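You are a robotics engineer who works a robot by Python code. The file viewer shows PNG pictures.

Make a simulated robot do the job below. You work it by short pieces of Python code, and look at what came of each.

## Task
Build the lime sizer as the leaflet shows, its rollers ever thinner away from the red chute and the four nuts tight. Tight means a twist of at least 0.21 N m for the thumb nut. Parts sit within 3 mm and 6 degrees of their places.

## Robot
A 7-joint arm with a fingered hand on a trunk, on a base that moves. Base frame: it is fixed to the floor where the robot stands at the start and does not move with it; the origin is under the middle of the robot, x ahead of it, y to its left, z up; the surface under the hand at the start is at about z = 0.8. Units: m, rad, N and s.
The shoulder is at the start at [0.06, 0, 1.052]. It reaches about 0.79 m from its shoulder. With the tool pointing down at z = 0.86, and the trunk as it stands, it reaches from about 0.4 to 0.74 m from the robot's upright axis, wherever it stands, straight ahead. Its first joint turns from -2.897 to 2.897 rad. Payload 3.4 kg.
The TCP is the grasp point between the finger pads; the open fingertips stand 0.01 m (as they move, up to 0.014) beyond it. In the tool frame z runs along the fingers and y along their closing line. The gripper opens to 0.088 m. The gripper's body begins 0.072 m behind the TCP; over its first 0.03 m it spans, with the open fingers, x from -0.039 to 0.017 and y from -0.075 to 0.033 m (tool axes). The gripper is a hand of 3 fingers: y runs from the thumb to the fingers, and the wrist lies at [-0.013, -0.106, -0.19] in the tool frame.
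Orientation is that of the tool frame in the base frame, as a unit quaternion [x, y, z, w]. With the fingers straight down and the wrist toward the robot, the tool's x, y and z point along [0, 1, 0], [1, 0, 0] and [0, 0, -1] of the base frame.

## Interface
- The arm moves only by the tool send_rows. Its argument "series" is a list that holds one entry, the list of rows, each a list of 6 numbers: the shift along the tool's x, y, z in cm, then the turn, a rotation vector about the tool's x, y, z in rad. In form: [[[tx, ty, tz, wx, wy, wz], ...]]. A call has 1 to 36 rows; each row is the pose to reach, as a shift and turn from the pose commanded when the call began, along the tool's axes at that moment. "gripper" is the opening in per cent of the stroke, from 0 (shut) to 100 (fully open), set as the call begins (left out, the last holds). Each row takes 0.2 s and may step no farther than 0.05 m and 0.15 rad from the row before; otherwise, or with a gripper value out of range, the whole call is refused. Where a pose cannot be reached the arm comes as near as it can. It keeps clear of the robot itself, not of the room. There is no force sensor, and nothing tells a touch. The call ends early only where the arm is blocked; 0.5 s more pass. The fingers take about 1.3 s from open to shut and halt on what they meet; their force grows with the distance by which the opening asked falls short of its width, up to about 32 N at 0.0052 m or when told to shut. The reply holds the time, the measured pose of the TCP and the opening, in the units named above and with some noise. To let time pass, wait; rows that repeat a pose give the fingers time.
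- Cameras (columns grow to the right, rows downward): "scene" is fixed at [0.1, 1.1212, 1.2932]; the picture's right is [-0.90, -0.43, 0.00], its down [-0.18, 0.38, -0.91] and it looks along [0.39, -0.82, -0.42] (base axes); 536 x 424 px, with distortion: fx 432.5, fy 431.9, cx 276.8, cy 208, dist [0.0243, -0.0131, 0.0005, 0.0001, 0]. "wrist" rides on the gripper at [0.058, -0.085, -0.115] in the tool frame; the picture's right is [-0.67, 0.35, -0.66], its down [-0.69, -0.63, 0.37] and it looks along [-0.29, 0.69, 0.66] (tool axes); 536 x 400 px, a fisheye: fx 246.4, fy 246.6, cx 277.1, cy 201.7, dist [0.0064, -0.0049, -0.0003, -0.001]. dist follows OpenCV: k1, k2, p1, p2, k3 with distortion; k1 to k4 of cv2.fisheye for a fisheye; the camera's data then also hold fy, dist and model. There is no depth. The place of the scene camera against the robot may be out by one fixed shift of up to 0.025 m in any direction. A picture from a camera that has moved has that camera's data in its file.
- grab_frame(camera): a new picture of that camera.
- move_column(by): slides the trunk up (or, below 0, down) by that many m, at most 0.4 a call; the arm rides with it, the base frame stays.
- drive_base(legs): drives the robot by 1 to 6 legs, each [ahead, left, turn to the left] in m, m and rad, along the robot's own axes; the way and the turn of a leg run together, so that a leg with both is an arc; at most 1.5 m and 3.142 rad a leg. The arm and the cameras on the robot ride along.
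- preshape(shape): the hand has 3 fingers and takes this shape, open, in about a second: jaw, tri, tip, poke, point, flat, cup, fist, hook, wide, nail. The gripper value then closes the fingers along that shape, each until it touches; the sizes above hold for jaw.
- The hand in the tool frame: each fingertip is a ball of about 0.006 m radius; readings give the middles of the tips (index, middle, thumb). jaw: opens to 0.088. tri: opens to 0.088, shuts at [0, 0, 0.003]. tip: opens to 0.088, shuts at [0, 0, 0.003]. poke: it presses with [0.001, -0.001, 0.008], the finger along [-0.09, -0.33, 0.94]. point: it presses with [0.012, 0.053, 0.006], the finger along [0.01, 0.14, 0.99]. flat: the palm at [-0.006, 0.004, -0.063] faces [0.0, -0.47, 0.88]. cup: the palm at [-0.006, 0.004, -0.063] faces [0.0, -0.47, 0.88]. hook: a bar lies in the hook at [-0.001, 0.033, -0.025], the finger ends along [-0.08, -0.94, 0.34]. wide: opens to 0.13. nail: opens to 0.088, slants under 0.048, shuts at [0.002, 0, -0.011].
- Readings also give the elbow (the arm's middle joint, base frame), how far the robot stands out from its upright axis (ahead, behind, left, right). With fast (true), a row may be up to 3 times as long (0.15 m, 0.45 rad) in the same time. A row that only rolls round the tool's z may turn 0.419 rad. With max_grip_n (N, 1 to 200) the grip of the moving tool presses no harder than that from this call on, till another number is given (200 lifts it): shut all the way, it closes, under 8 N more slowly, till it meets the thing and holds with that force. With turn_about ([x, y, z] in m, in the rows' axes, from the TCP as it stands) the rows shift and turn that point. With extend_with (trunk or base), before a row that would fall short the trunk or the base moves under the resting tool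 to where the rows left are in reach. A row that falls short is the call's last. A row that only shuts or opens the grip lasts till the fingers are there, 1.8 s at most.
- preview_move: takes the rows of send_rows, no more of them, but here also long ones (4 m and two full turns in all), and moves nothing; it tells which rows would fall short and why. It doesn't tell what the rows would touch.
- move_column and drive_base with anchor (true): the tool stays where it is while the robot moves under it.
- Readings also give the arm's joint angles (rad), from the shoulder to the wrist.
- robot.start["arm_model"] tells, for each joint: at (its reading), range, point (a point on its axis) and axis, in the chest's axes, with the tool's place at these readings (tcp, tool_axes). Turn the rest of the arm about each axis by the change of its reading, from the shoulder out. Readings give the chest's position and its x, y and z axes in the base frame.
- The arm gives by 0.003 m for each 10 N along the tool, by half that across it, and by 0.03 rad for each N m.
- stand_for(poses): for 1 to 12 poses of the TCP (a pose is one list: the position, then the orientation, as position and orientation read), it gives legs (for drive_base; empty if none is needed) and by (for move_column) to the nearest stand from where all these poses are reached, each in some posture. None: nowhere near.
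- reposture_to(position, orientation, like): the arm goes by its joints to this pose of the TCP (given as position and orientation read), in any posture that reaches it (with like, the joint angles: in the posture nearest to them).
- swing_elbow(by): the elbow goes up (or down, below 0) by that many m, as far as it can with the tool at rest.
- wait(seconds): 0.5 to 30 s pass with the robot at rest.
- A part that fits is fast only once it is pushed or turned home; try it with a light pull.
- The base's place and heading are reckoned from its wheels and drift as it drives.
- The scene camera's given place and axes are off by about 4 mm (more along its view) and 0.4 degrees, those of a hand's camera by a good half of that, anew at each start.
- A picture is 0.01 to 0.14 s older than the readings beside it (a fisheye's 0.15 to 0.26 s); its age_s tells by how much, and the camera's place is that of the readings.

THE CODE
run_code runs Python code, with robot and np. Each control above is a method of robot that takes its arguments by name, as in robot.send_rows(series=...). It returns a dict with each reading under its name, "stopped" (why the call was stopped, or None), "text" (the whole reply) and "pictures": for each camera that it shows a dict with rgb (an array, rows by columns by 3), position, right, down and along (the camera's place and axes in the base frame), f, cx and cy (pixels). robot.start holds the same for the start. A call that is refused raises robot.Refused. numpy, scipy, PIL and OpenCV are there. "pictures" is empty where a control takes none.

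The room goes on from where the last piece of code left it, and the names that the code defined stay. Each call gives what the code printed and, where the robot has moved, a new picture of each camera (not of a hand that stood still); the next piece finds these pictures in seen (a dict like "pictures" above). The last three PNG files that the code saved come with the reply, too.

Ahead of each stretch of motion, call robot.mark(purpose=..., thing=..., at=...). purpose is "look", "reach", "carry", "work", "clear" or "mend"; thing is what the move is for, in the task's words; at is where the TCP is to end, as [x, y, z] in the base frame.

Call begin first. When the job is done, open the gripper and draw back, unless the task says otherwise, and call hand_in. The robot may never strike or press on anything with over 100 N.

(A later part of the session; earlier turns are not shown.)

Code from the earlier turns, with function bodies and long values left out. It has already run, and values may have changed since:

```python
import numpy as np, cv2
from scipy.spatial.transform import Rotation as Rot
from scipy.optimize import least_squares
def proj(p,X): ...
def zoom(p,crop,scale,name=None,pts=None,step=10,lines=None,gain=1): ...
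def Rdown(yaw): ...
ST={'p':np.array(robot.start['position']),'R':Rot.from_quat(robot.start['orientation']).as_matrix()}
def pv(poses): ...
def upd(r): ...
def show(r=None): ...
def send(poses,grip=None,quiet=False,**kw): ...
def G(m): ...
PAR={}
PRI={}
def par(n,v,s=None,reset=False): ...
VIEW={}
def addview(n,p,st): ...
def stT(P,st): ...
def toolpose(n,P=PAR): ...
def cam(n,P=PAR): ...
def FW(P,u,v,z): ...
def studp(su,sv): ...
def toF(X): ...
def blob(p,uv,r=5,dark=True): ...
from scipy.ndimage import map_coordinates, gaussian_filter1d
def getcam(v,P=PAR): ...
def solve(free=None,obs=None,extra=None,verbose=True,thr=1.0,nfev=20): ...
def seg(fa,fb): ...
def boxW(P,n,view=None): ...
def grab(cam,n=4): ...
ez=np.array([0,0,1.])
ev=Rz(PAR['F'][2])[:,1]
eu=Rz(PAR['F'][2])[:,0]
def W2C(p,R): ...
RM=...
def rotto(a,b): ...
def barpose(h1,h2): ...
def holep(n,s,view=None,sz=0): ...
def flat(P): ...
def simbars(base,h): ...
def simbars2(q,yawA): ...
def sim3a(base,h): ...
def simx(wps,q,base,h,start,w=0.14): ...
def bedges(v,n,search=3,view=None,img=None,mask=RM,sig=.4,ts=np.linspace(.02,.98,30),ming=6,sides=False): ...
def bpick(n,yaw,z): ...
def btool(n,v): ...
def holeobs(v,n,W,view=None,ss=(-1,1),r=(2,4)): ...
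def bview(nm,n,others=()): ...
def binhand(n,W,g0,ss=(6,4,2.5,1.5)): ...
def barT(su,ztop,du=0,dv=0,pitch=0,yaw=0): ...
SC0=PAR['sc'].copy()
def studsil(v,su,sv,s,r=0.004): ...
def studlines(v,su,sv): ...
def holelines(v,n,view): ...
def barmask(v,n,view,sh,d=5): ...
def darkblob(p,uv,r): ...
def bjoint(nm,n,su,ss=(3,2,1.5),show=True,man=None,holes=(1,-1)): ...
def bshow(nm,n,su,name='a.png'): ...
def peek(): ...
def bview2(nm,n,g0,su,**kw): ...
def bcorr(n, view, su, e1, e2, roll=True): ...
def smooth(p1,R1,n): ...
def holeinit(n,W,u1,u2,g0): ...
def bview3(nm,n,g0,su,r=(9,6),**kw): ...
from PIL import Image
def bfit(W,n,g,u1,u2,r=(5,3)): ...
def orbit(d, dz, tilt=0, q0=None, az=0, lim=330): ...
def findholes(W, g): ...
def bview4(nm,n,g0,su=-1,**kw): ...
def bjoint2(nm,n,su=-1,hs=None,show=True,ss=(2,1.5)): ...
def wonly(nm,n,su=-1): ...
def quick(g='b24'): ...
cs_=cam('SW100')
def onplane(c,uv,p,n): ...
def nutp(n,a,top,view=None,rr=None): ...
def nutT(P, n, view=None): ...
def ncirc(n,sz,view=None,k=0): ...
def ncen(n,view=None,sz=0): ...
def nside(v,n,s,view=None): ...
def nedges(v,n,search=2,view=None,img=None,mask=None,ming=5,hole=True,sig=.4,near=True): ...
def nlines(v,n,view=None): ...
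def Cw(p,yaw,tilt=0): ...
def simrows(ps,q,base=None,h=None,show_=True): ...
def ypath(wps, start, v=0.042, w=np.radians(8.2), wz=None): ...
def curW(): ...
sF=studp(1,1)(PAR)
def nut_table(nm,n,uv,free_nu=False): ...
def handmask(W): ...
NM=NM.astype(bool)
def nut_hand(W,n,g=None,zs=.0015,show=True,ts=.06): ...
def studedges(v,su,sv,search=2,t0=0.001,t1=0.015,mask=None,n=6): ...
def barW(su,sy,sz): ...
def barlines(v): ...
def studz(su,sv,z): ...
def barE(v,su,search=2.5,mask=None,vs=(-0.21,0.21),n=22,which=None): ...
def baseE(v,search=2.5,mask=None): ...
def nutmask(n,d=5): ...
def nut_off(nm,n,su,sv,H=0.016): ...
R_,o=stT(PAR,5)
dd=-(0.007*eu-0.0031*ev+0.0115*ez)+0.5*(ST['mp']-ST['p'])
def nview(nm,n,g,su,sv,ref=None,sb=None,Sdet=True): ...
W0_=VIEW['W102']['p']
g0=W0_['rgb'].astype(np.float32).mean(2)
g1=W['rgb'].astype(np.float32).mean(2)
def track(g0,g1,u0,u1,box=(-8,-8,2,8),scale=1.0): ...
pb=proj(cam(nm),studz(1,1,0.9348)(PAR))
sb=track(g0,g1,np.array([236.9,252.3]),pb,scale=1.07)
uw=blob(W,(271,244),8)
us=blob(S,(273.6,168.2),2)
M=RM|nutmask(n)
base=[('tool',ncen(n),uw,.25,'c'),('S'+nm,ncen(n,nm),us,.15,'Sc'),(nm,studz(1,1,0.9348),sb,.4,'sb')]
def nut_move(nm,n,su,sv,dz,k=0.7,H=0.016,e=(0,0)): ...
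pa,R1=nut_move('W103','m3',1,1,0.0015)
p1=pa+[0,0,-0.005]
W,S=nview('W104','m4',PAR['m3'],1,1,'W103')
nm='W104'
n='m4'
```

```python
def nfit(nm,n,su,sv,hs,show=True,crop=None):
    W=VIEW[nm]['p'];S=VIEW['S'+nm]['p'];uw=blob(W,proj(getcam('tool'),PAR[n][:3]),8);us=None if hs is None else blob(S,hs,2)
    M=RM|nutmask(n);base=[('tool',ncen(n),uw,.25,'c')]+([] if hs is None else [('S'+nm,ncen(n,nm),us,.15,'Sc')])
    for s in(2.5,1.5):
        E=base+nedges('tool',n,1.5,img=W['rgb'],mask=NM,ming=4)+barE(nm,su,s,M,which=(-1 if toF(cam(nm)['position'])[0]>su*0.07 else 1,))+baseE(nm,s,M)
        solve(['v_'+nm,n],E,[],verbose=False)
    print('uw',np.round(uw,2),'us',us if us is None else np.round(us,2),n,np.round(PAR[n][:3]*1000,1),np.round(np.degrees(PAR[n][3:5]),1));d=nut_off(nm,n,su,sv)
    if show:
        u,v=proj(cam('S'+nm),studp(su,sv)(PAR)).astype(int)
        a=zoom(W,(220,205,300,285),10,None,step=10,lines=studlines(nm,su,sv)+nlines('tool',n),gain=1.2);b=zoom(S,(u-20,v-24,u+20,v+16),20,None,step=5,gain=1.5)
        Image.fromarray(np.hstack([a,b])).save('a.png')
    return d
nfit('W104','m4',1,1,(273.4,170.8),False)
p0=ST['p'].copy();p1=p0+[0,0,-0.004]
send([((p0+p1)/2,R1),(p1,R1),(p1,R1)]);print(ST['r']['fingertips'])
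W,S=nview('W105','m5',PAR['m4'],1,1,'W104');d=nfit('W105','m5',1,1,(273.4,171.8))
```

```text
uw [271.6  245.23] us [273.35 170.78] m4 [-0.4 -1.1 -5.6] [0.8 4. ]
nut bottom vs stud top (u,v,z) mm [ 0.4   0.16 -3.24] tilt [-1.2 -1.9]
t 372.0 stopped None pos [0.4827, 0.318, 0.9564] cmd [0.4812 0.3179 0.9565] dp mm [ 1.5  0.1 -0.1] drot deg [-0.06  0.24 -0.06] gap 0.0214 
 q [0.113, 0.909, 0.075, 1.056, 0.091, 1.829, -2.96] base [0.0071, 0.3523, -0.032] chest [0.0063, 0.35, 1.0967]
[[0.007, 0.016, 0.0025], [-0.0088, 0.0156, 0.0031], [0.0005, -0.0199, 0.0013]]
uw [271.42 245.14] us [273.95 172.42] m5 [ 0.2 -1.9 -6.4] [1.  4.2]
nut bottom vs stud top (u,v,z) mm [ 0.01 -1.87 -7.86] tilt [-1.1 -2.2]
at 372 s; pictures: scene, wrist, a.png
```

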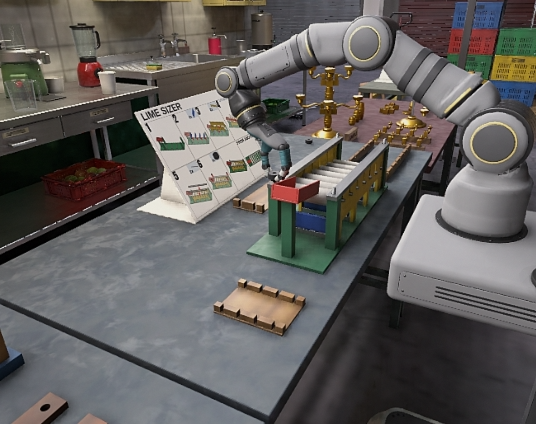

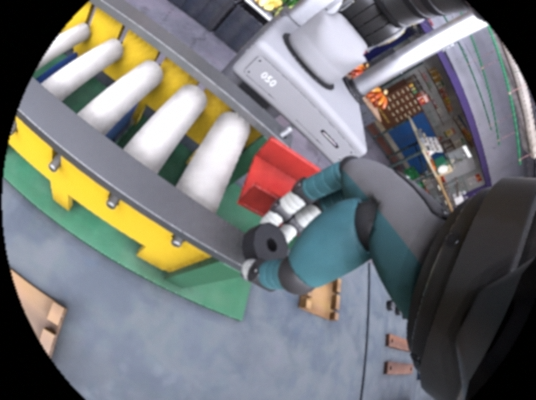

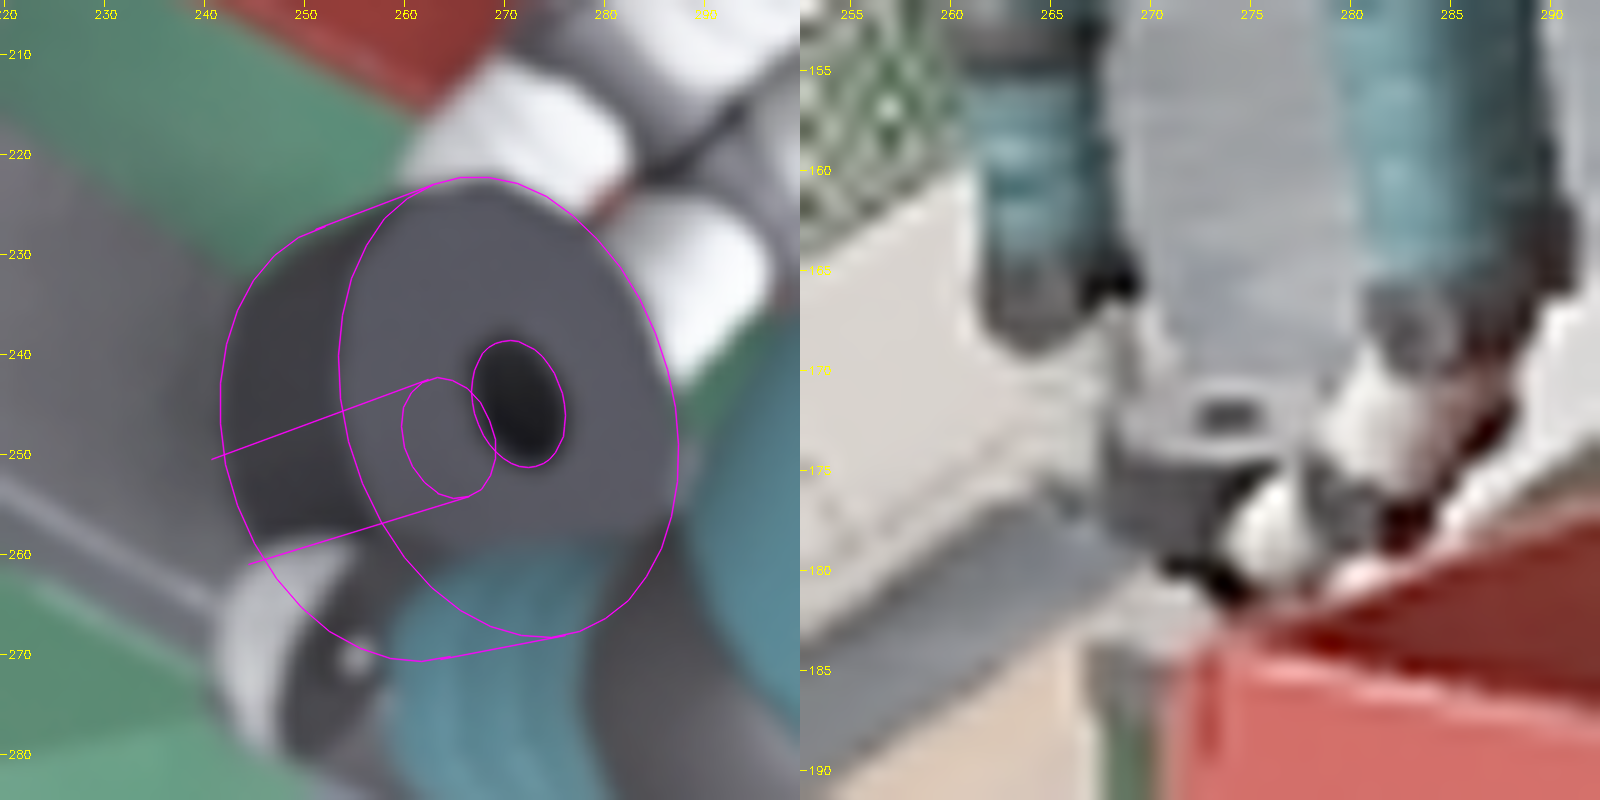

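```python
p0=ST['p'].copy();p1=p0+[-0.0005,0.0003,-0.0045]
send([((p0+p1)/2,R1),(p1,R1),(p1,R1)]);print(ST['r']['fingertips'])
W,S=nview('W106','m6',PAR['m5'],1,1,'W105');d=nfit('W106','m6',1,1,(273.9,173.5))
```

```text
t 372.6 stopped None pos [0.4812, 0.3181, 0.9535] cmd [0.4807 0.3182 0.952 ] dp mm [ 0.5 -0.1  1.5] drot deg [-0.09  0.07  0.03] gap 0.0208 
 q [0.113, 0.909, 0.075, 1.063, 0.089, 1.819, -2.96] base [0.0071, 0.3523, -0.032] chest [0.0063, 0.3498, 1.0968]
[[0.0061, 0.0156, 0.0034], [-0.0082, 0.0141, 0.0019], [0.0, -0.02, 0.0027]]
uw [271.42 245.7 ] us [273.87 173.07] m6 [-0.3 -1.8 -5.8] [1.2 3.7]
nut bottom vs stud top (u,v,z) mm [ 0.59 -1.57 -9.31] tilt [-0.6 -1.8]
at 373 s; pictures: scene, wrist, a.png
```

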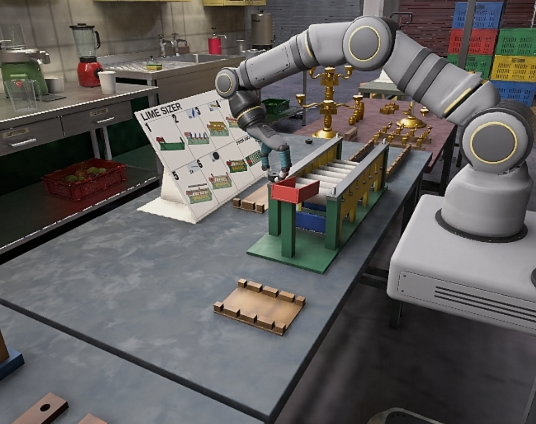

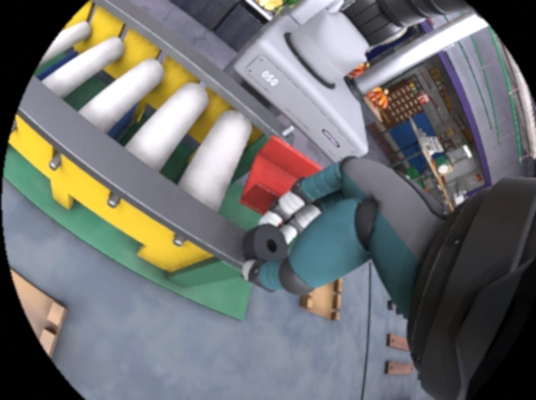

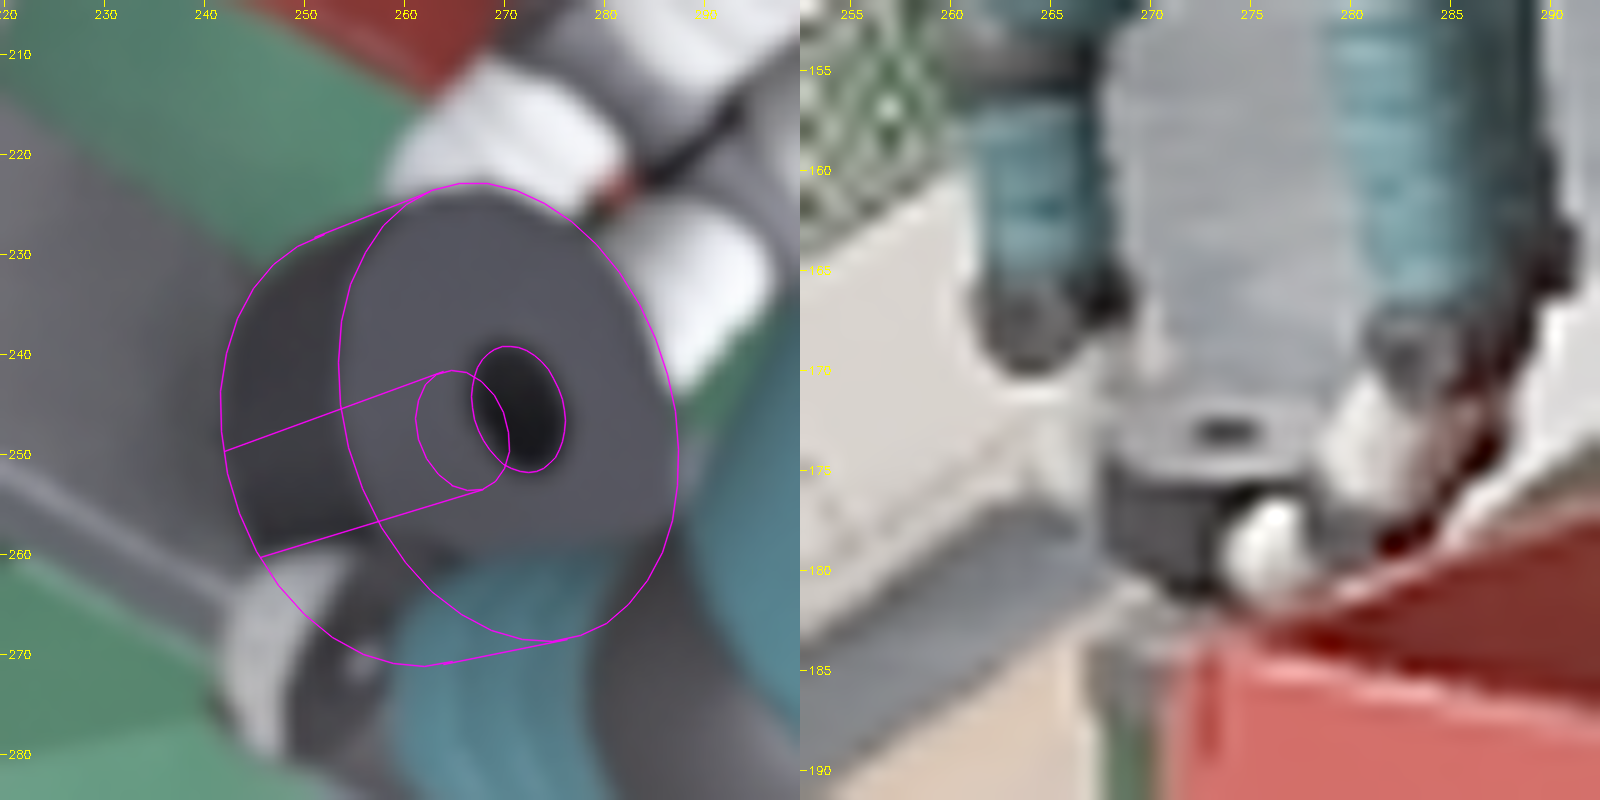

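```python
def yawC():
    return np.degrees(np.arctan2(ST['R'][1,1],ST['R'][0,1]))
def stroke_rows(ang,dz,step,ease=True):
    N=int(np.ceil(abs(ang)/step))+(1 if ease else 0);sp=np.ones(N)
    if ease and N>2:sp[0]=sp[-1]=0.5
    s=np.cumsum(sp)/sp.sum();return [[0,0,100*dz*k,0,0,ang*k] for k in s]
nc=ST['mp']+ST['mR']@(PAR['m6'][:3]);print('nut centre cmd',nc,'model',W2C(sF,np.eye(3))[0],yawC(),ST['R'][:,2])
Rv=Rdown(yawC());off=np.array([-0.0003,-0.0012,0])
pv0=np.r_[nc[:2]-(Rv@off)[:2],ST['p'][2]];print(pv0,ST['p'])
ps=[(np.r_[nc[:2]-(Rdown(y)@off)[:2],ST['p'][2]],Rdown(y)) for y in np.arange(yawC(),-160,-15)]
Q=simrows(ps,ST['q'].copy());print(pv(ps))
```

```text
nut centre cmd [0.4831 0.3177 0.9593] model [0.4866 0.3182 0.9512] 164.29883224614565 [-0.0097  0.0358 -0.9993]
[0.4818 0.3177 0.952 ] [0.4807 0.3182 0.952 ]
  q [-0.77  1.37 -1.46  1.25  0.79  1.87  2.07] err 0.0001 step 0.74 margin [1.55 0.69 1.08 0.33 1.78 0.14 0.04] elbow zmin 1.15
would fall short: row 14, 15, 16, 17, 18, 19, 20, 21, 22 (row 14: joint 6, 7 at its end (1 is at the shoulder); short by 0.001 m and 2.269 rad; another posture of the arm reaches the last pose; with extend_with the robot looks for a place from which the rows are in reach)
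fingertips at the last pose, as now bent (base frame): [[0.472, 0.304, 0.949], [0.466, 0.318, 0.949], [0.5, 0.327, 0.949]]
at 373 s; pictures: scene, wrist
```

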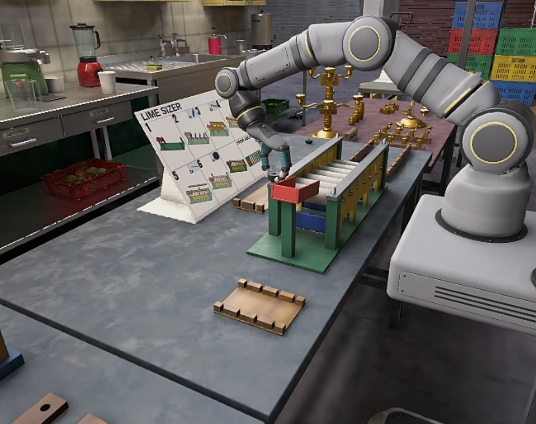

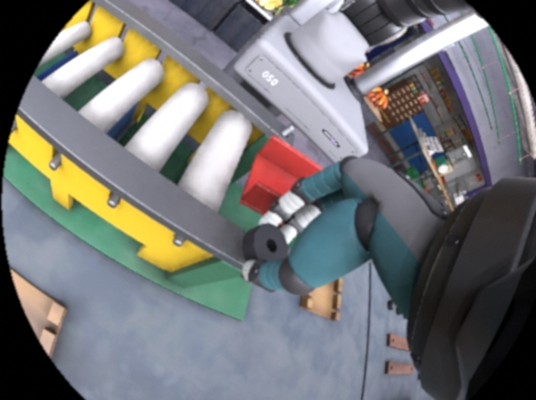

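```python
def rows_un(poses):
    out=[];prev=np.zeros(3)
    for p,R in poses:
        w=Rot.from_matrix(ST['R'].T@R).as_rotvec();a=np.linalg.norm(w)
        if a>1e-6:
            c=[w,w*(1-2*np.pi/a),w*(1+2*np.pi/a)];w=min(c,key=lambda z:np.linalg.norm(z-prev))
        prev=w;out.append(np.r_[100*ST['R'].T@(np.array(p)-ST['p']),w].tolist())
    return out
print(robot.preview_move(series=[rows_un(ps)])['text'])
for lim in (3.5,4,4.5,5,5.5):
    rows=[[0,0,0,0,0,a] for a in np.linspace(0.25,lim,int(lim/0.25))]
    print(lim,robot.preview_move(series=[rows])['text'][:200])
print(np.round(Q,2))
```

```text
every row is in reach
fingertips at the last pose, as now bent (base frame): [[0.472, 0.304, 0.949], [0.466, 0.318, 0.949], [0.5, 0.327, 0.949]]
3.5 every row is in reach
fingertips at the last pose, as now bent (base frame): [[0.497, 0.314, 0.948], [0.487, 0.303, 0.948], [0.465, 0.33, 0.949]]
4 every row is in reach
fingertips at the last pose, as now bent (base frame): [[0.493, 0.307, 0.948], [0.479, 0.302, 0.948], [0.473, 0.336, 0.949]]
4.5 every row is in reach
fingertips at the last pose, as now bent (base frame): [[0.486, 0.303, 0.948], [0.471, 0.305, 0.948], [0.482, 0.338, 0.949]]
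5 every row is in reach
fingertips at the last pose, as now bent (base frame): [[0.478, 0.302, 0.948], [0.466, 0.311, 0.948], [0.492, 0.335, 0.949]]
5.5 every row is in reach
fingertips at the last pose, as now bent (base frame): [[0.471, 0.306, 0.948], [0.464, 0.319, 0.949], [0.498, 0.328, 0.949]]
[[ 0.11  0.91  0.08  1.06  0.09  1.82 -2.96]
 [ 0.1   0.89  0.07  1.09  0.07  1.79 -2.94]
 [ 0.14  0.87  0.05  1.13  0.21  1.74 -2.76]
 [ 0.18  0.82  0.03  1.21  0.33  1.65 -2.59]
 [ 0.22  0.76  0.01  1.32  0.45  1.54 -2.44]
 [ 0.24  0.68 -0.01  1.45  0.56  1.4  -2.31]
 [ 0.25  0.6  -0.03  1.59  0.67  1.25 -2.18]
 [ 0.25  0.51 -0.05  1.73  0.77  1.09 -2.06]
 [ 0.24  0.42 -0.07  1.87  0.88  0.92 -1.94]
 [ 0.21  0.34 -0.08  1.99  0.97  0.73 -1.81]
 [ 0.17  0.27 -0.08  2.1   1.06  0.53 -1.65]
 [ 0.1   0.21 -0.09  2.18  1.08  0.33 -1.43]
 [-0.13  0.18 -0.25  2.23  0.85  0.15 -0.92]
 [-0.87  0.27 -0.94  2.23  0.48  0.13 -0.19]
 [-1.21  0.52 -1.26  2.2   0.54  0.24  0.15]
 [-1.31  0.78 -1.38  2.13  0.63  0.44  0.43]
 [-1.32  1.   -1.44  2.03  0.67  0.67  0.7 ]
 [-1.27  1.15 -1.47  1.91  0.67  0.9   0.96]
 [-1.2   1.24 -1.48  1.78  0.66  1.12  1.19]
 [-1.1   1.3  -1.49  1.64  0.67  1.33  1.42]
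 [-1.    1.34 -1.49  1.5   0.69  1.53  1.63]
 [-0.88  1.36 -1.48  1.37  0.72  1.71  1.84]
 [-0.77  1.37 -1.46  1.25  0.79  1.87  2.07]]
at 373 s; pictures: scene, wrist
```

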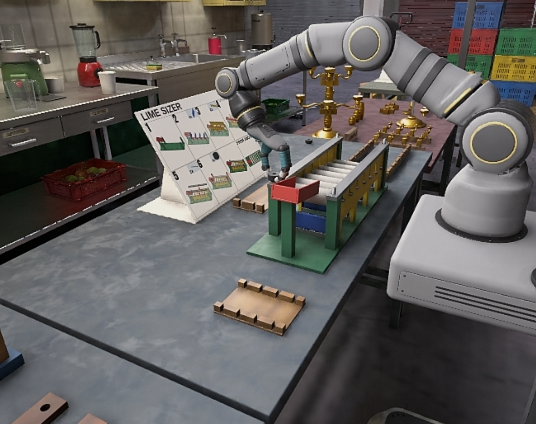

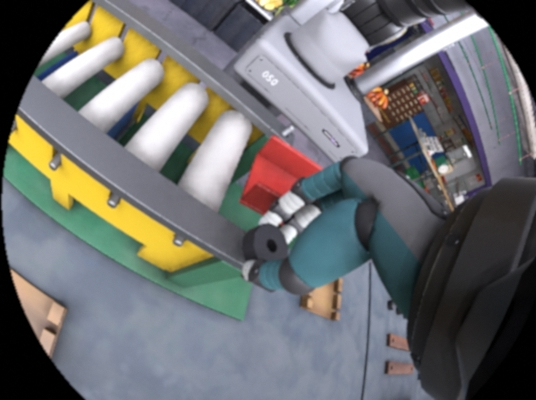

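```python
def roll(deg,dz=0.0,step=0.26,about=(0,0,0),grip=None,pre=0,post=0,prof=None,**kw):
    # deg>0: clockwise seen from above; dz>0 down
    ang=np.radians(deg);rows=stroke_rows(ang,dz,step) if prof is None else prof
    rows=[[0,0,0,0,0,0]]*pre+rows+[rows[-1]]*post
    a=dict(series=[rows],turn_about=[float(x) for x in about],**kw)
    if grip is not None:a['gripper']=float(grip)
    r=robot.send_rows(**a);upd(r);ab=np.array(about,float);last=np.array(rows[-1],float)
    R0=ST['R'];R1=R0@Rot.from_rotvec(last[3:]).as_matrix();ST['p']=ST['p']+R0@(ab+last[:3]/100)-R1@ab;ST['R']=R1
    if r['stopped']:print('STOPPED',r['text']);ST['p'],ST['R']=ST['mp'].copy(),ST['mR'].copy()
    show();print(r['fingertips']);return r
robot.mark(purpose='work',thing='thumb nut',at=pv0.tolist())
y1=yawC()-7;send([(np.r_[nc[:2]-(Rdown(y1)@off)[:2],ST['p'][2]],Rdown(y1))])
try:
    roll(157,0.0005,0.24,about=off,post=1)
except robot.Refused as e: print('refused',e)
W,S=nview('W107','m7',PAR['m6'],1,1)
u,v=274,176
a=zoom(W,(220,205,300,285),10,None,step=10,lines=nlines('tool','m7'),gain=1.2);b=zoom(S,(u-20,v-24,u+20,v+16),20,None,step=5,gain=1.5)
Image.fromarray(np.hstack([a,b])).save('a.png')
```

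```text
t 373.5 stopped None pos [0.4813, 0.318, 0.9534] cmd [0.4818 0.3179 0.952 ] dp mm [-0.5  0.1  1.4] drot deg [-0.06  0.1  -0.05] gap 0.0212 
 q [0.12, 0.888, 0.063, 1.093, 0.134, 1.78, -2.854] base [0.0071, 0.3523, -0.032] chest [0.0061, 0.35, 1.0967]
t 376.4 stopped None pos [0.4841, 0.3181, 0.9523] cmd [0.4843 0.318  0.9515] dp mm [-0.2  0.1  0.8] drot deg [ 0.32 -0.16 -0.46] gap 0.0216 
 q [-0.075, 0.187, -0.194, 2.22, 0.904, 0.152, -0.984] base [0.0071, 0.3524, -0.032] chest [0.0055, 0.3505, 1.0969]
[[0.0057, 0.0179, 0.0035], [-0.0096, 0.0157, 0.0045], [0.0001, -0.0191, 0.0025]]
at 376 s; pictures: scene, wrist, a.png
```

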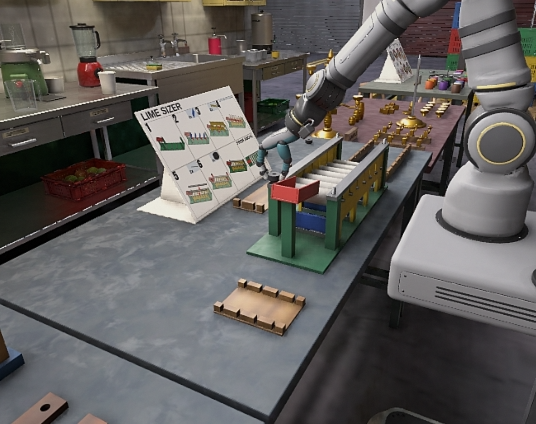

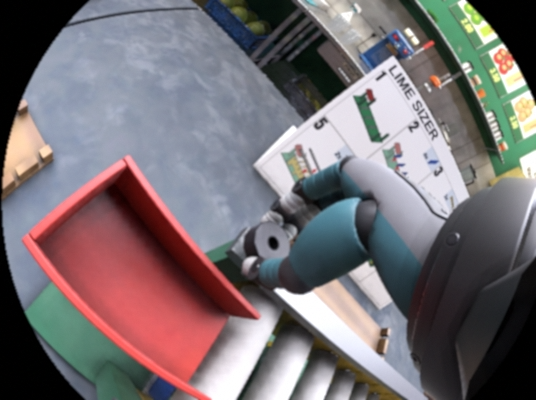

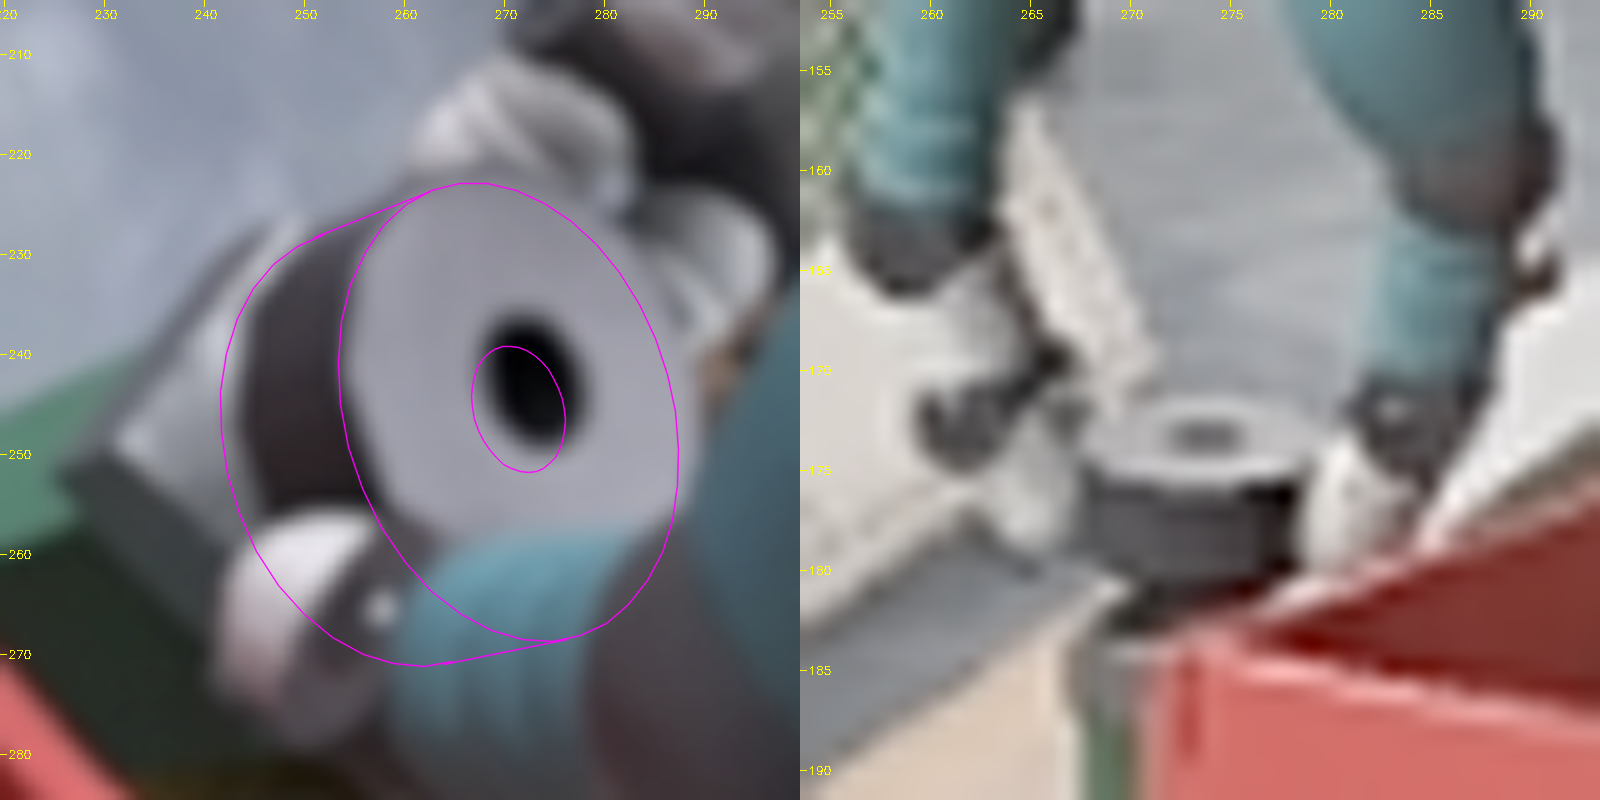

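```python
def prof(degs,dz):
    c=np.cumsum(np.radians(degs));return [[0,0,100*dz*a/c[-1],0,0,float(a)] for a in c]
hs=lambda S,u:np.round(blob(S,u,2),2)
print(hs(S,(273.8,173.3)))
roll(0,about=off,prof=prof([5,7,7,7,8,9,11,14,15,16,16,16,14,8],0.0006),post=1)
W,S=nview('W108','m8',PAR['m6'],1,1);print(hs(S,(273.8,173.5)))
a=zoom(W,(220,205,300,285),10,None,step=10,lines=nlines('tool','m7'),gain=1.2);b=zoom(S,(u-20,v-24,u+20,v+16),20,None,step=5,gain=1.5)
Image.fromarray(np.hstack([a,b])).save('a.png');print(yawC());print([l for l in ST['r']['text'].split('\n') if 'allow' in l])
```

```text
[273.78 173.42]
t 379.9 stopped None pos [0.4828, 0.3162, 0.9515] cmd [0.4821 0.3169 0.9509] dp mm [ 0.7 -0.7  0.6] drot deg [-0.16 -0.04 -0.23] gap 0.0214 
 q [-0.744, 1.354, -1.431, 1.218, 0.775, 1.881, 2.117] base [0.0071, 0.3523, -0.032] chest [0.0061, 0.3505, 1.0968]
[[0.005, 0.0154, 0.0025], [-0.0091, 0.0149, 0.0042], [0.0008, -0.0202, 0.0021]]
[273.95 173.72]
-152.70116775385435
["joints allow a turn about the tool's z of: [0.873, -2.443]"]
at 380 s; pictures: scene, wrist, a.png
```

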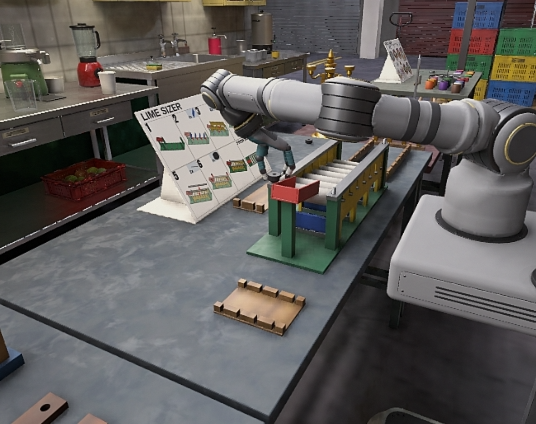

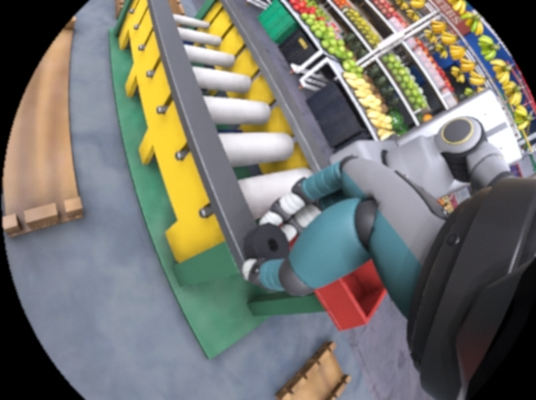

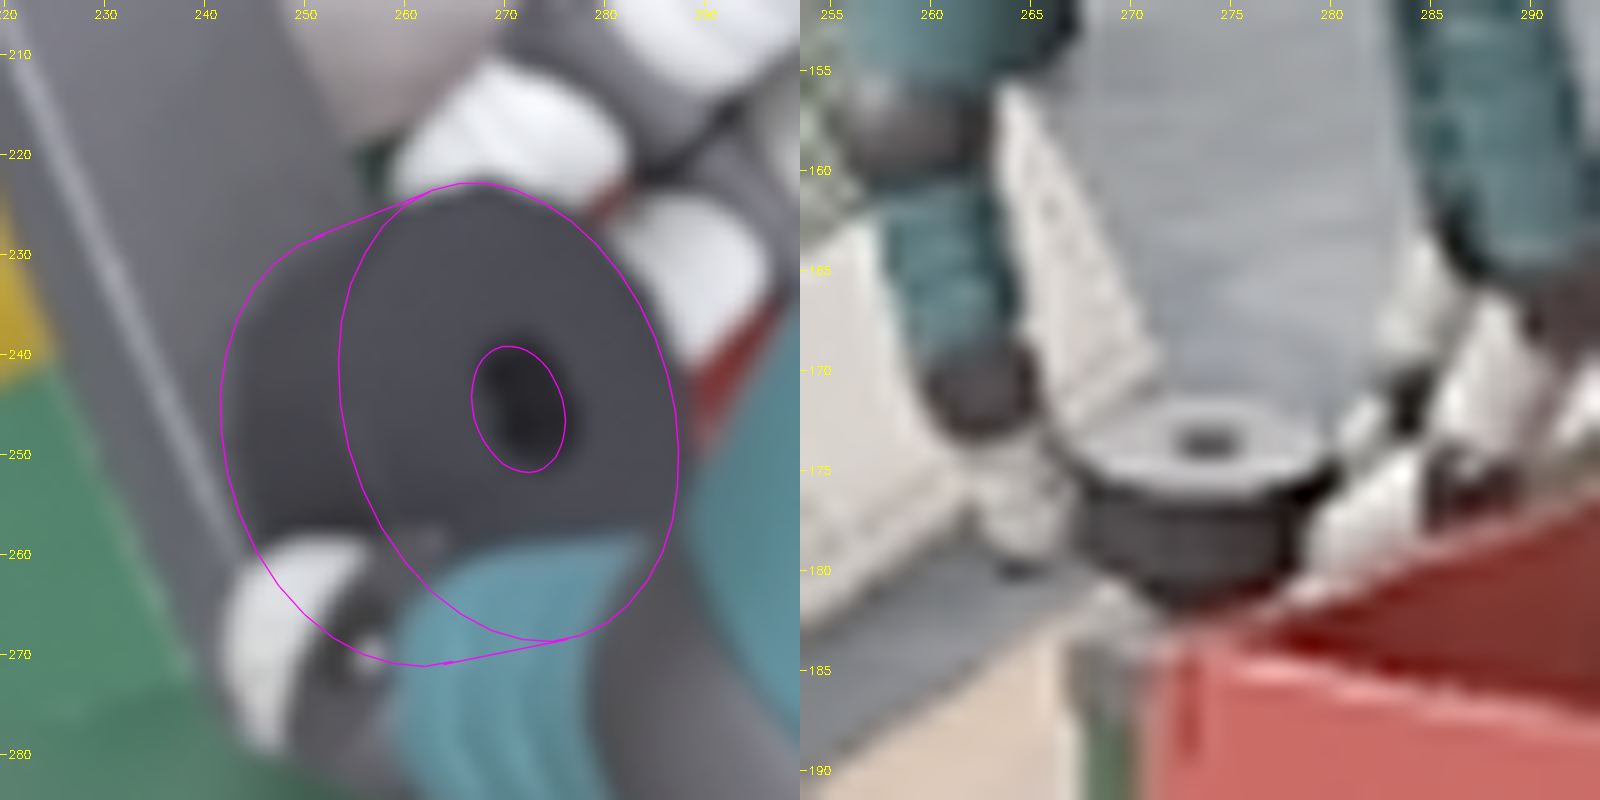

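```python
par('ch',[0.030,0.184,0.29,0.951,0.972,0.003],[.004,.005,.01,.005,.005,.001],reset=True)
def chp(su,e,inner=0):
    return lambda P:FW(P,su*(P['ch'][0]-inner*P['ch'][5]),P['ch'][1+e],P['ch'][3+e])
def chlines(v):
    c=getcam(v);t=np.linspace(0,1,10);L=[]
    for su in(-1,1):
        for i in(0,1):L.append(proj(c,seg(chp(su,0,i),chp(su,1,i))(PAR,t)))
        L.append(proj(c,seg(chp(su,0),lambda P:chp(su,0)(P)-0.02*ez)(PAR,t)))
    L.append(proj(c,seg(chp(-1,1),chp(1,1))(PAR,t)));return L
ims=[zoom(VIEW['W107']['p'],(0,130,280,400),3,None,step=20,lines=chlines('W107')+studlines('W107',1,1)),zoom(VIEW['W49']['p'],(90,130,370,400),3,None,step=20,lines=chlines('W49'))]
Image.fromarray(np.hstack(ims)).save('a.png')
zoom(S,(260,160,340,210),14,'b.png',step=5,lines=chlines('SW108'))
c_=cam('SW108');print((proj(c_,sF)-proj(c_,sF+0.01*ez))/10)
```

```text
[0.0029 0.4259]
at 380 s; pictures: a.png, b.png
```

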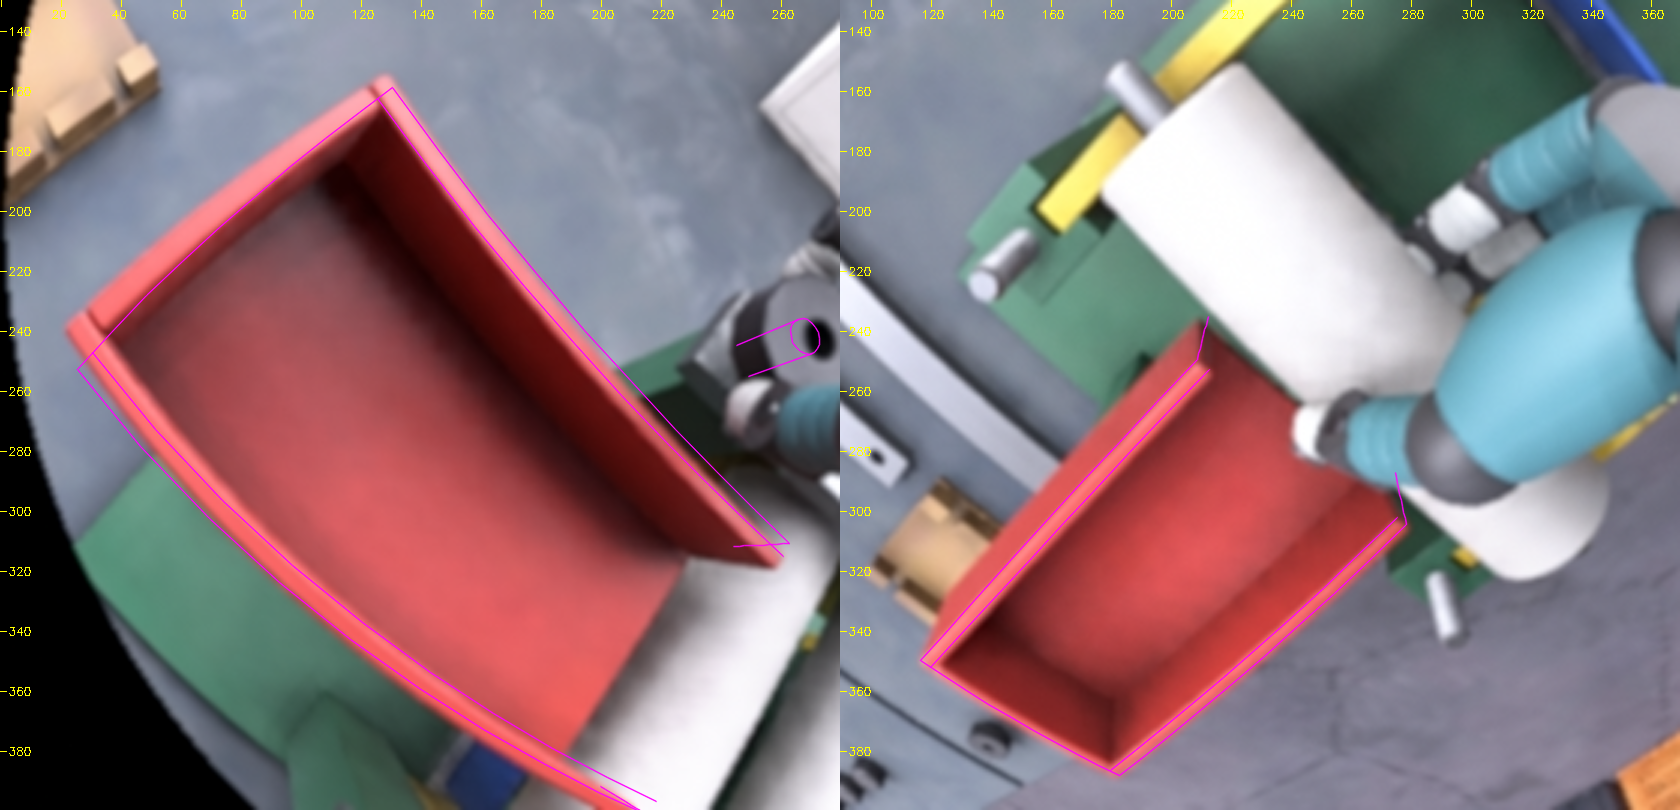

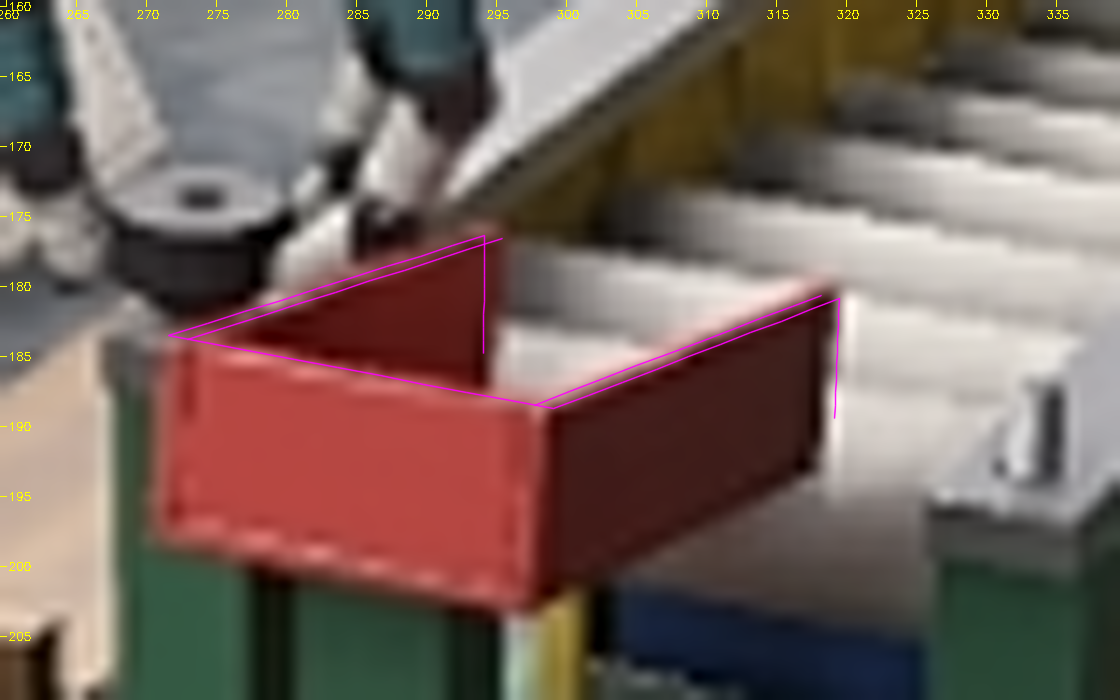

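```python
OFF=np.array([-0.0003,-0.0012,0])
def steps(y0,y1,fast,slow,zone,wid=30):
    # yaw sequence from y0 to y1 (deg), slower near the wrist singularity
    sg=np.sign(y1-y0);ys=np.linspace(y0,y1,400);sp=fast-(fast-slow)*np.exp(-((ys-zone)/wid)**2)
    T=np.r_[0,np.cumsum(np.abs(np.diff(ys))/sp[1:])];N=int(np.ceil(T[-1]))+1;w=np.ones(N);w[0]=w[-1]=0.5
    return np.interp(np.cumsum(w)/w.sum()*T[-1],T,ys)
def rollto(ys,zs,cen=None,grip=None,**kw):
    # pure rolls about the nut axis: absolute (unwrapped) yaws and TCP heights
    y0=ST['yaw'];z0=ST['p'][2];ab=OFF;c0=ST['p']+ST['R']@ab;rows=[]
    for k,(y,z) in enumerate(zip(ys,zs)):
        d=np.array([0,0,z-z0])
        if cen is not None:d[:2]=(np.array(cen)-c0[:2])*min(1,(k+1)/len(ys)*1.3)
        rows.append(np.r_[100*ST['R'].T@d,0,0,np.radians(y0-y)].tolist())
    r=roll(0,about=ab,prof=rows,grip=grip,**kw);ST['yaw']=float(ys[-1]);return r
def windback(y1,z1,cen,zone,lift=0.013,fast=22,slow=10,op=0.036):
    y0=ST['yaw'];z0=ST['p'][2];ys=steps(y0,y1,fast,slow,zone);zt=z1+lift
    ys=np.r_[y0,y0,ys,y1];zs=np.full(len(ys),zt);zs[:4]=z0+(zt-z0)*np.array([0.05,0.3,0.7,0.95]);zs[-3:]=z1+lift*np.array([0.75,0.3,0])
    return rollto(ys,zs,cen,grip=G(op))
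def turn(y1,dz,zone,N=14,fast=17,slow=8,pre=3,post=1):
    y0=ST['yaw'];z0=ST['p'][2];ys=steps(y0,y1,fast,slow,zone);zs=z0-dz*(ys-y0)/(y1-y0)
    return rollto(np.r_[[y0]*pre,ys,[y1]*post],np.r_[[z0]*pre,zs,[zs[-1]]*post],grip=0,max_grip_n=N)
def nshot(su,sv,name='a.png',n='m7'):
    W=grab('wrist',6);S=grab('scene',10);u,v=proj(cs_,studp(su,sv)(PAR)).astype(int)
    a=zoom(W,(220,205,300,285),10,None,step=10,gain=1.5);b=zoom(S,(u-20,v-24,u+20,v+16),20,None,step=5,gain=1.5)
    Image.fromarray(np.hstack([a,b])).save(name);return W,S
ST['yaw']=yawC();cen=np.array([0.4838,0.3175])
print(np.round(np.diff(steps(ST['yaw'],130,22,10,-20))))
robot.mark(purpose='work',thing='thumb nut',at=[0.484,0.3175,0.954])
windback(130,0.954,cen,-20)
W,S=nshot(1,1);print(hs(S,(273.9,173.7)),np.round(blob(W,(270,245),8),1))
```

```text
[21. 21. 21. 20. 17. 12. 10. 10. 12. 16. 20. 21. 21. 21. 21. 10.]
Traceback (most recent call last):
  File "code236", line 29, in <module>
    windback(130,0.954,cen,-20)
    ~~~~~~~~^^^^^^^^^^^^^^^^^^^
  File "code236", line 18, in windback
    return rollto(ys,zs,cen,grip=G(op))
  File "code236", line 14, in rollto
    r=roll(0,about=ab,prof=rows,grip=grip,**kw);ST['yaw']=float(ys[-1]);return r
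  File "code233", line 7, in roll
    r=robot.send_rows(**a);upd(r);ab=np.array(about,float);last=np.array(rows[-1],float)
Refused: row 3 steps farther than a row can; nothing moved
at 380 s; pictures: scene, wrist
```

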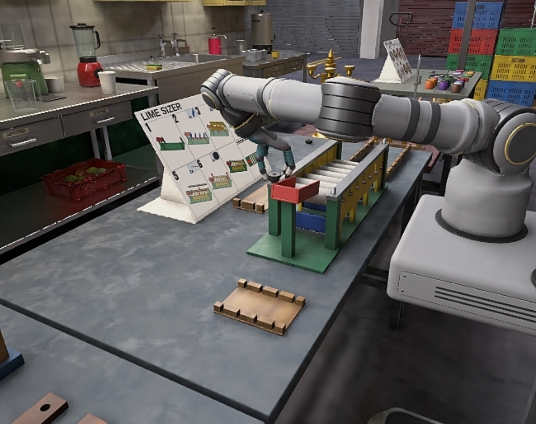

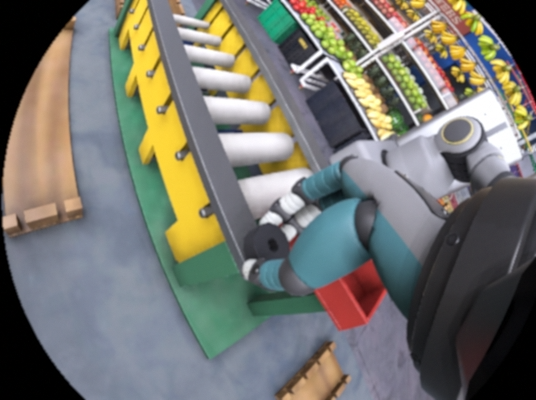

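```python
def windback(y1,z1,cen,zone,lift=0.013,fast=22,slow=10,op=0.036):
    y0=ST['yaw'];z0=ST['p'][2];zt=z1+lift
    ya,yb=y0+8,y1-12;yy=np.linspace(ya,yb,400);sp=fast-(fast-slow)*np.exp(-((yy-zone)/30)**2);sp=np.minimum(sp,12+0.4*np.minimum(yy-ya,yb-yy))
    T=np.r_[0,np.cumsum(np.diff(yy)/sp[1:])];N=int(np.ceil(T[-1]));mid=np.interp(np.arange(1,N+1)/N*T[-1],T,yy)
    ys=np.r_[y0,y0,ya,mid,y1-4,y1,y1];zs=np.r_[z0+(zt-z0)*np.array([0.05,0.45,1]),np.full(N,zt),z1+lift*np.array([0.7,0.2,0])]
    fr=np.r_[0,0,0,np.zeros(N),0.7,1,1];return rollto(ys,zs,cen,grip=G(op),fr=fr)
def rollto(ys,zs,cen=None,grip=None,fr=None,**kw):
    y0=ST['yaw'];z0=ST['p'][2];ab=OFF;c0=ST['p']+ST['R']@ab;rows=[]
    for k,(y,z) in enumerate(zip(ys,zs)):
        d=np.array([0,0,z-z0])
        if cen is not None:d[:2]=(np.array(cen)-c0[:2])*fr[k]
        rows.append(np.r_[100*ST['R'].T@d,0,0,np.radians(y0-y)].tolist())
    r=roll(0,about=ab,prof=rows,grip=grip,**kw);ST['yaw']=float(ys[-1]);return r
windback(130,0.954,cen,-20)
W,S=nshot(1,1);print(hs(S,(273.9,173.7)),np.round(blob(W,(270,245),8),1))
```

```text
t 385.5 stopped None pos [0.4821, 0.3174, 0.954] cmd [0.4828 0.3182 0.954 ] dp mm [-0.7 -0.8  0. ] drot deg [-0.04  0.11 -0.23] gap 0.0378 
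 q [0.201, 0.812, 0.037, 1.222, 0.361, 1.634, -2.538] base [0.0071, 0.3523, -0.032] chest [0.0052, 0.3495, 1.097]
[[0.0056, 0.024, 0.0037], [-0.0087, 0.024, 0.0021], [0.0001, -0.0248, 0.0021]]
[274.92 171.59] [270.5 245.1]
at 386 s; pictures: scene, wrist, a.png
```

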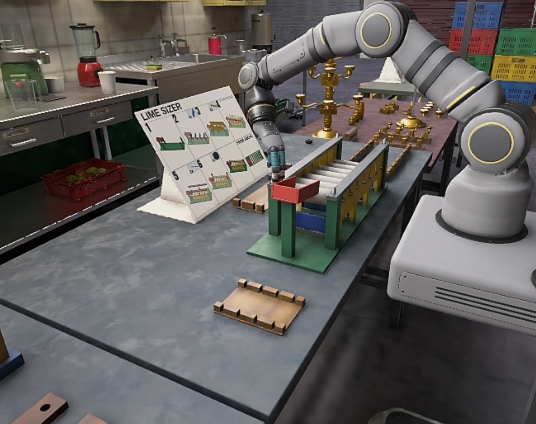

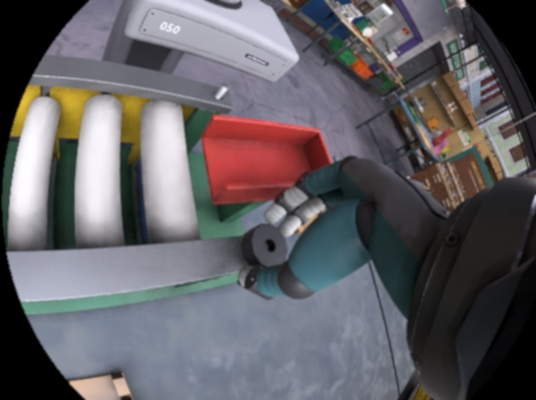

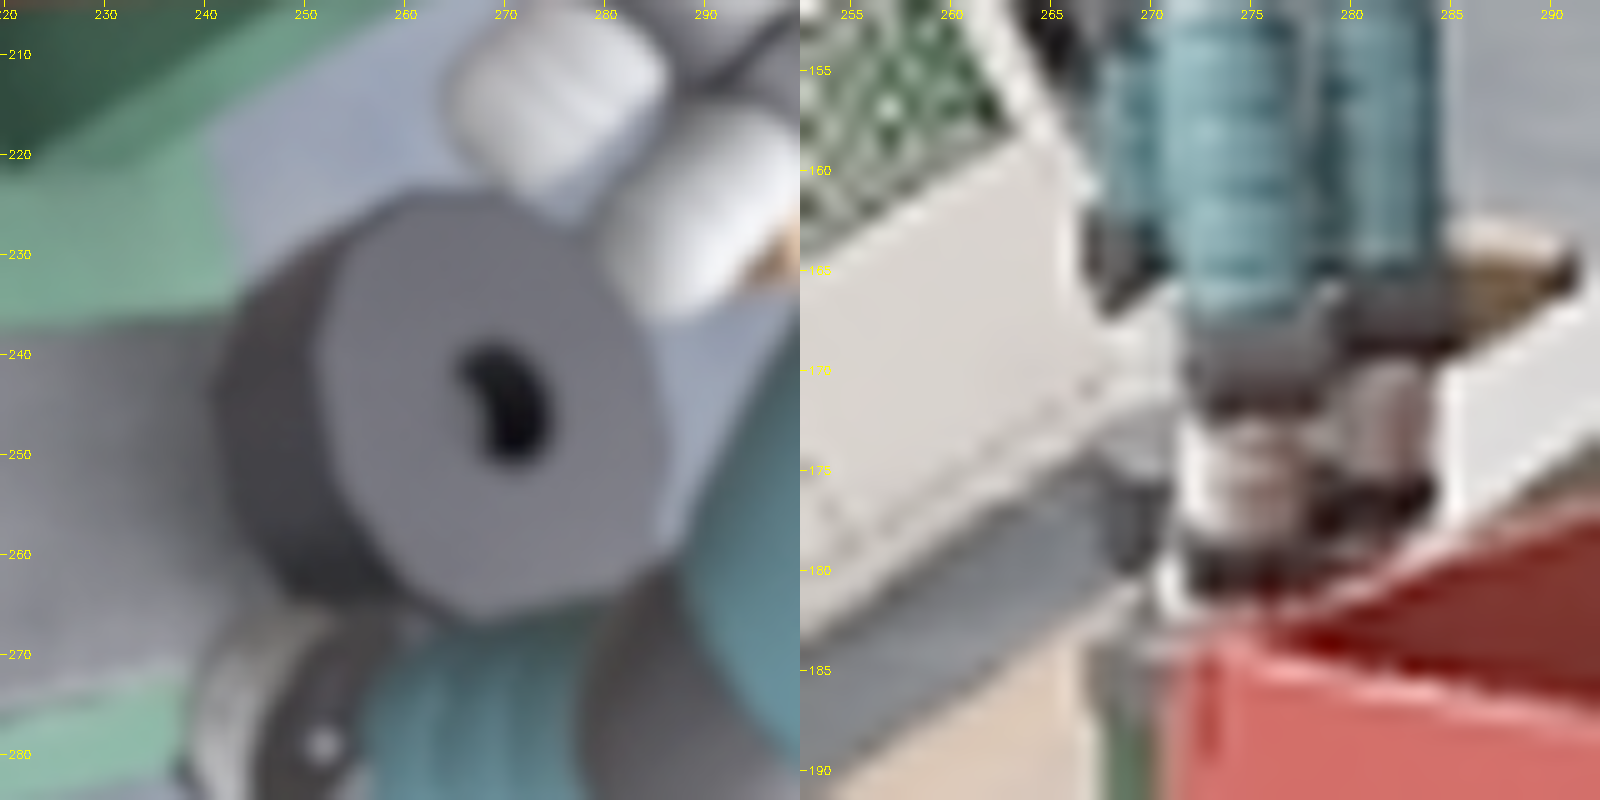

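```python
turn(-152,0.0014,-20)
W,S=nshot(1,1);print(hs(S,(273.9,174.2)),np.round(blob(W,(270,245),8),1))
```

```text
t 392.1 stopped None pos [0.4841, 0.3164, 0.9535] cmd [0.4829 0.3167 0.9526] dp mm [ 1.2 -0.3  0.9] drot deg [-0.14  0.22 -0.16] gap 0.0235 
 q [-0.737, 1.314, -1.381, 1.211, 0.724, 1.861, 2.131] base [0.0071, 0.3523, -0.032] chest [0.0057, 0.3514, 1.0981]
[[0.0049, 0.0156, 0.0028], [-0.0105, 0.0171, 0.0031], [0.0, -0.019, 0.0022]]
[273.93 174.  ] [271.  244.6]
at 392 s; pictures: scene, wrist, a.png
```

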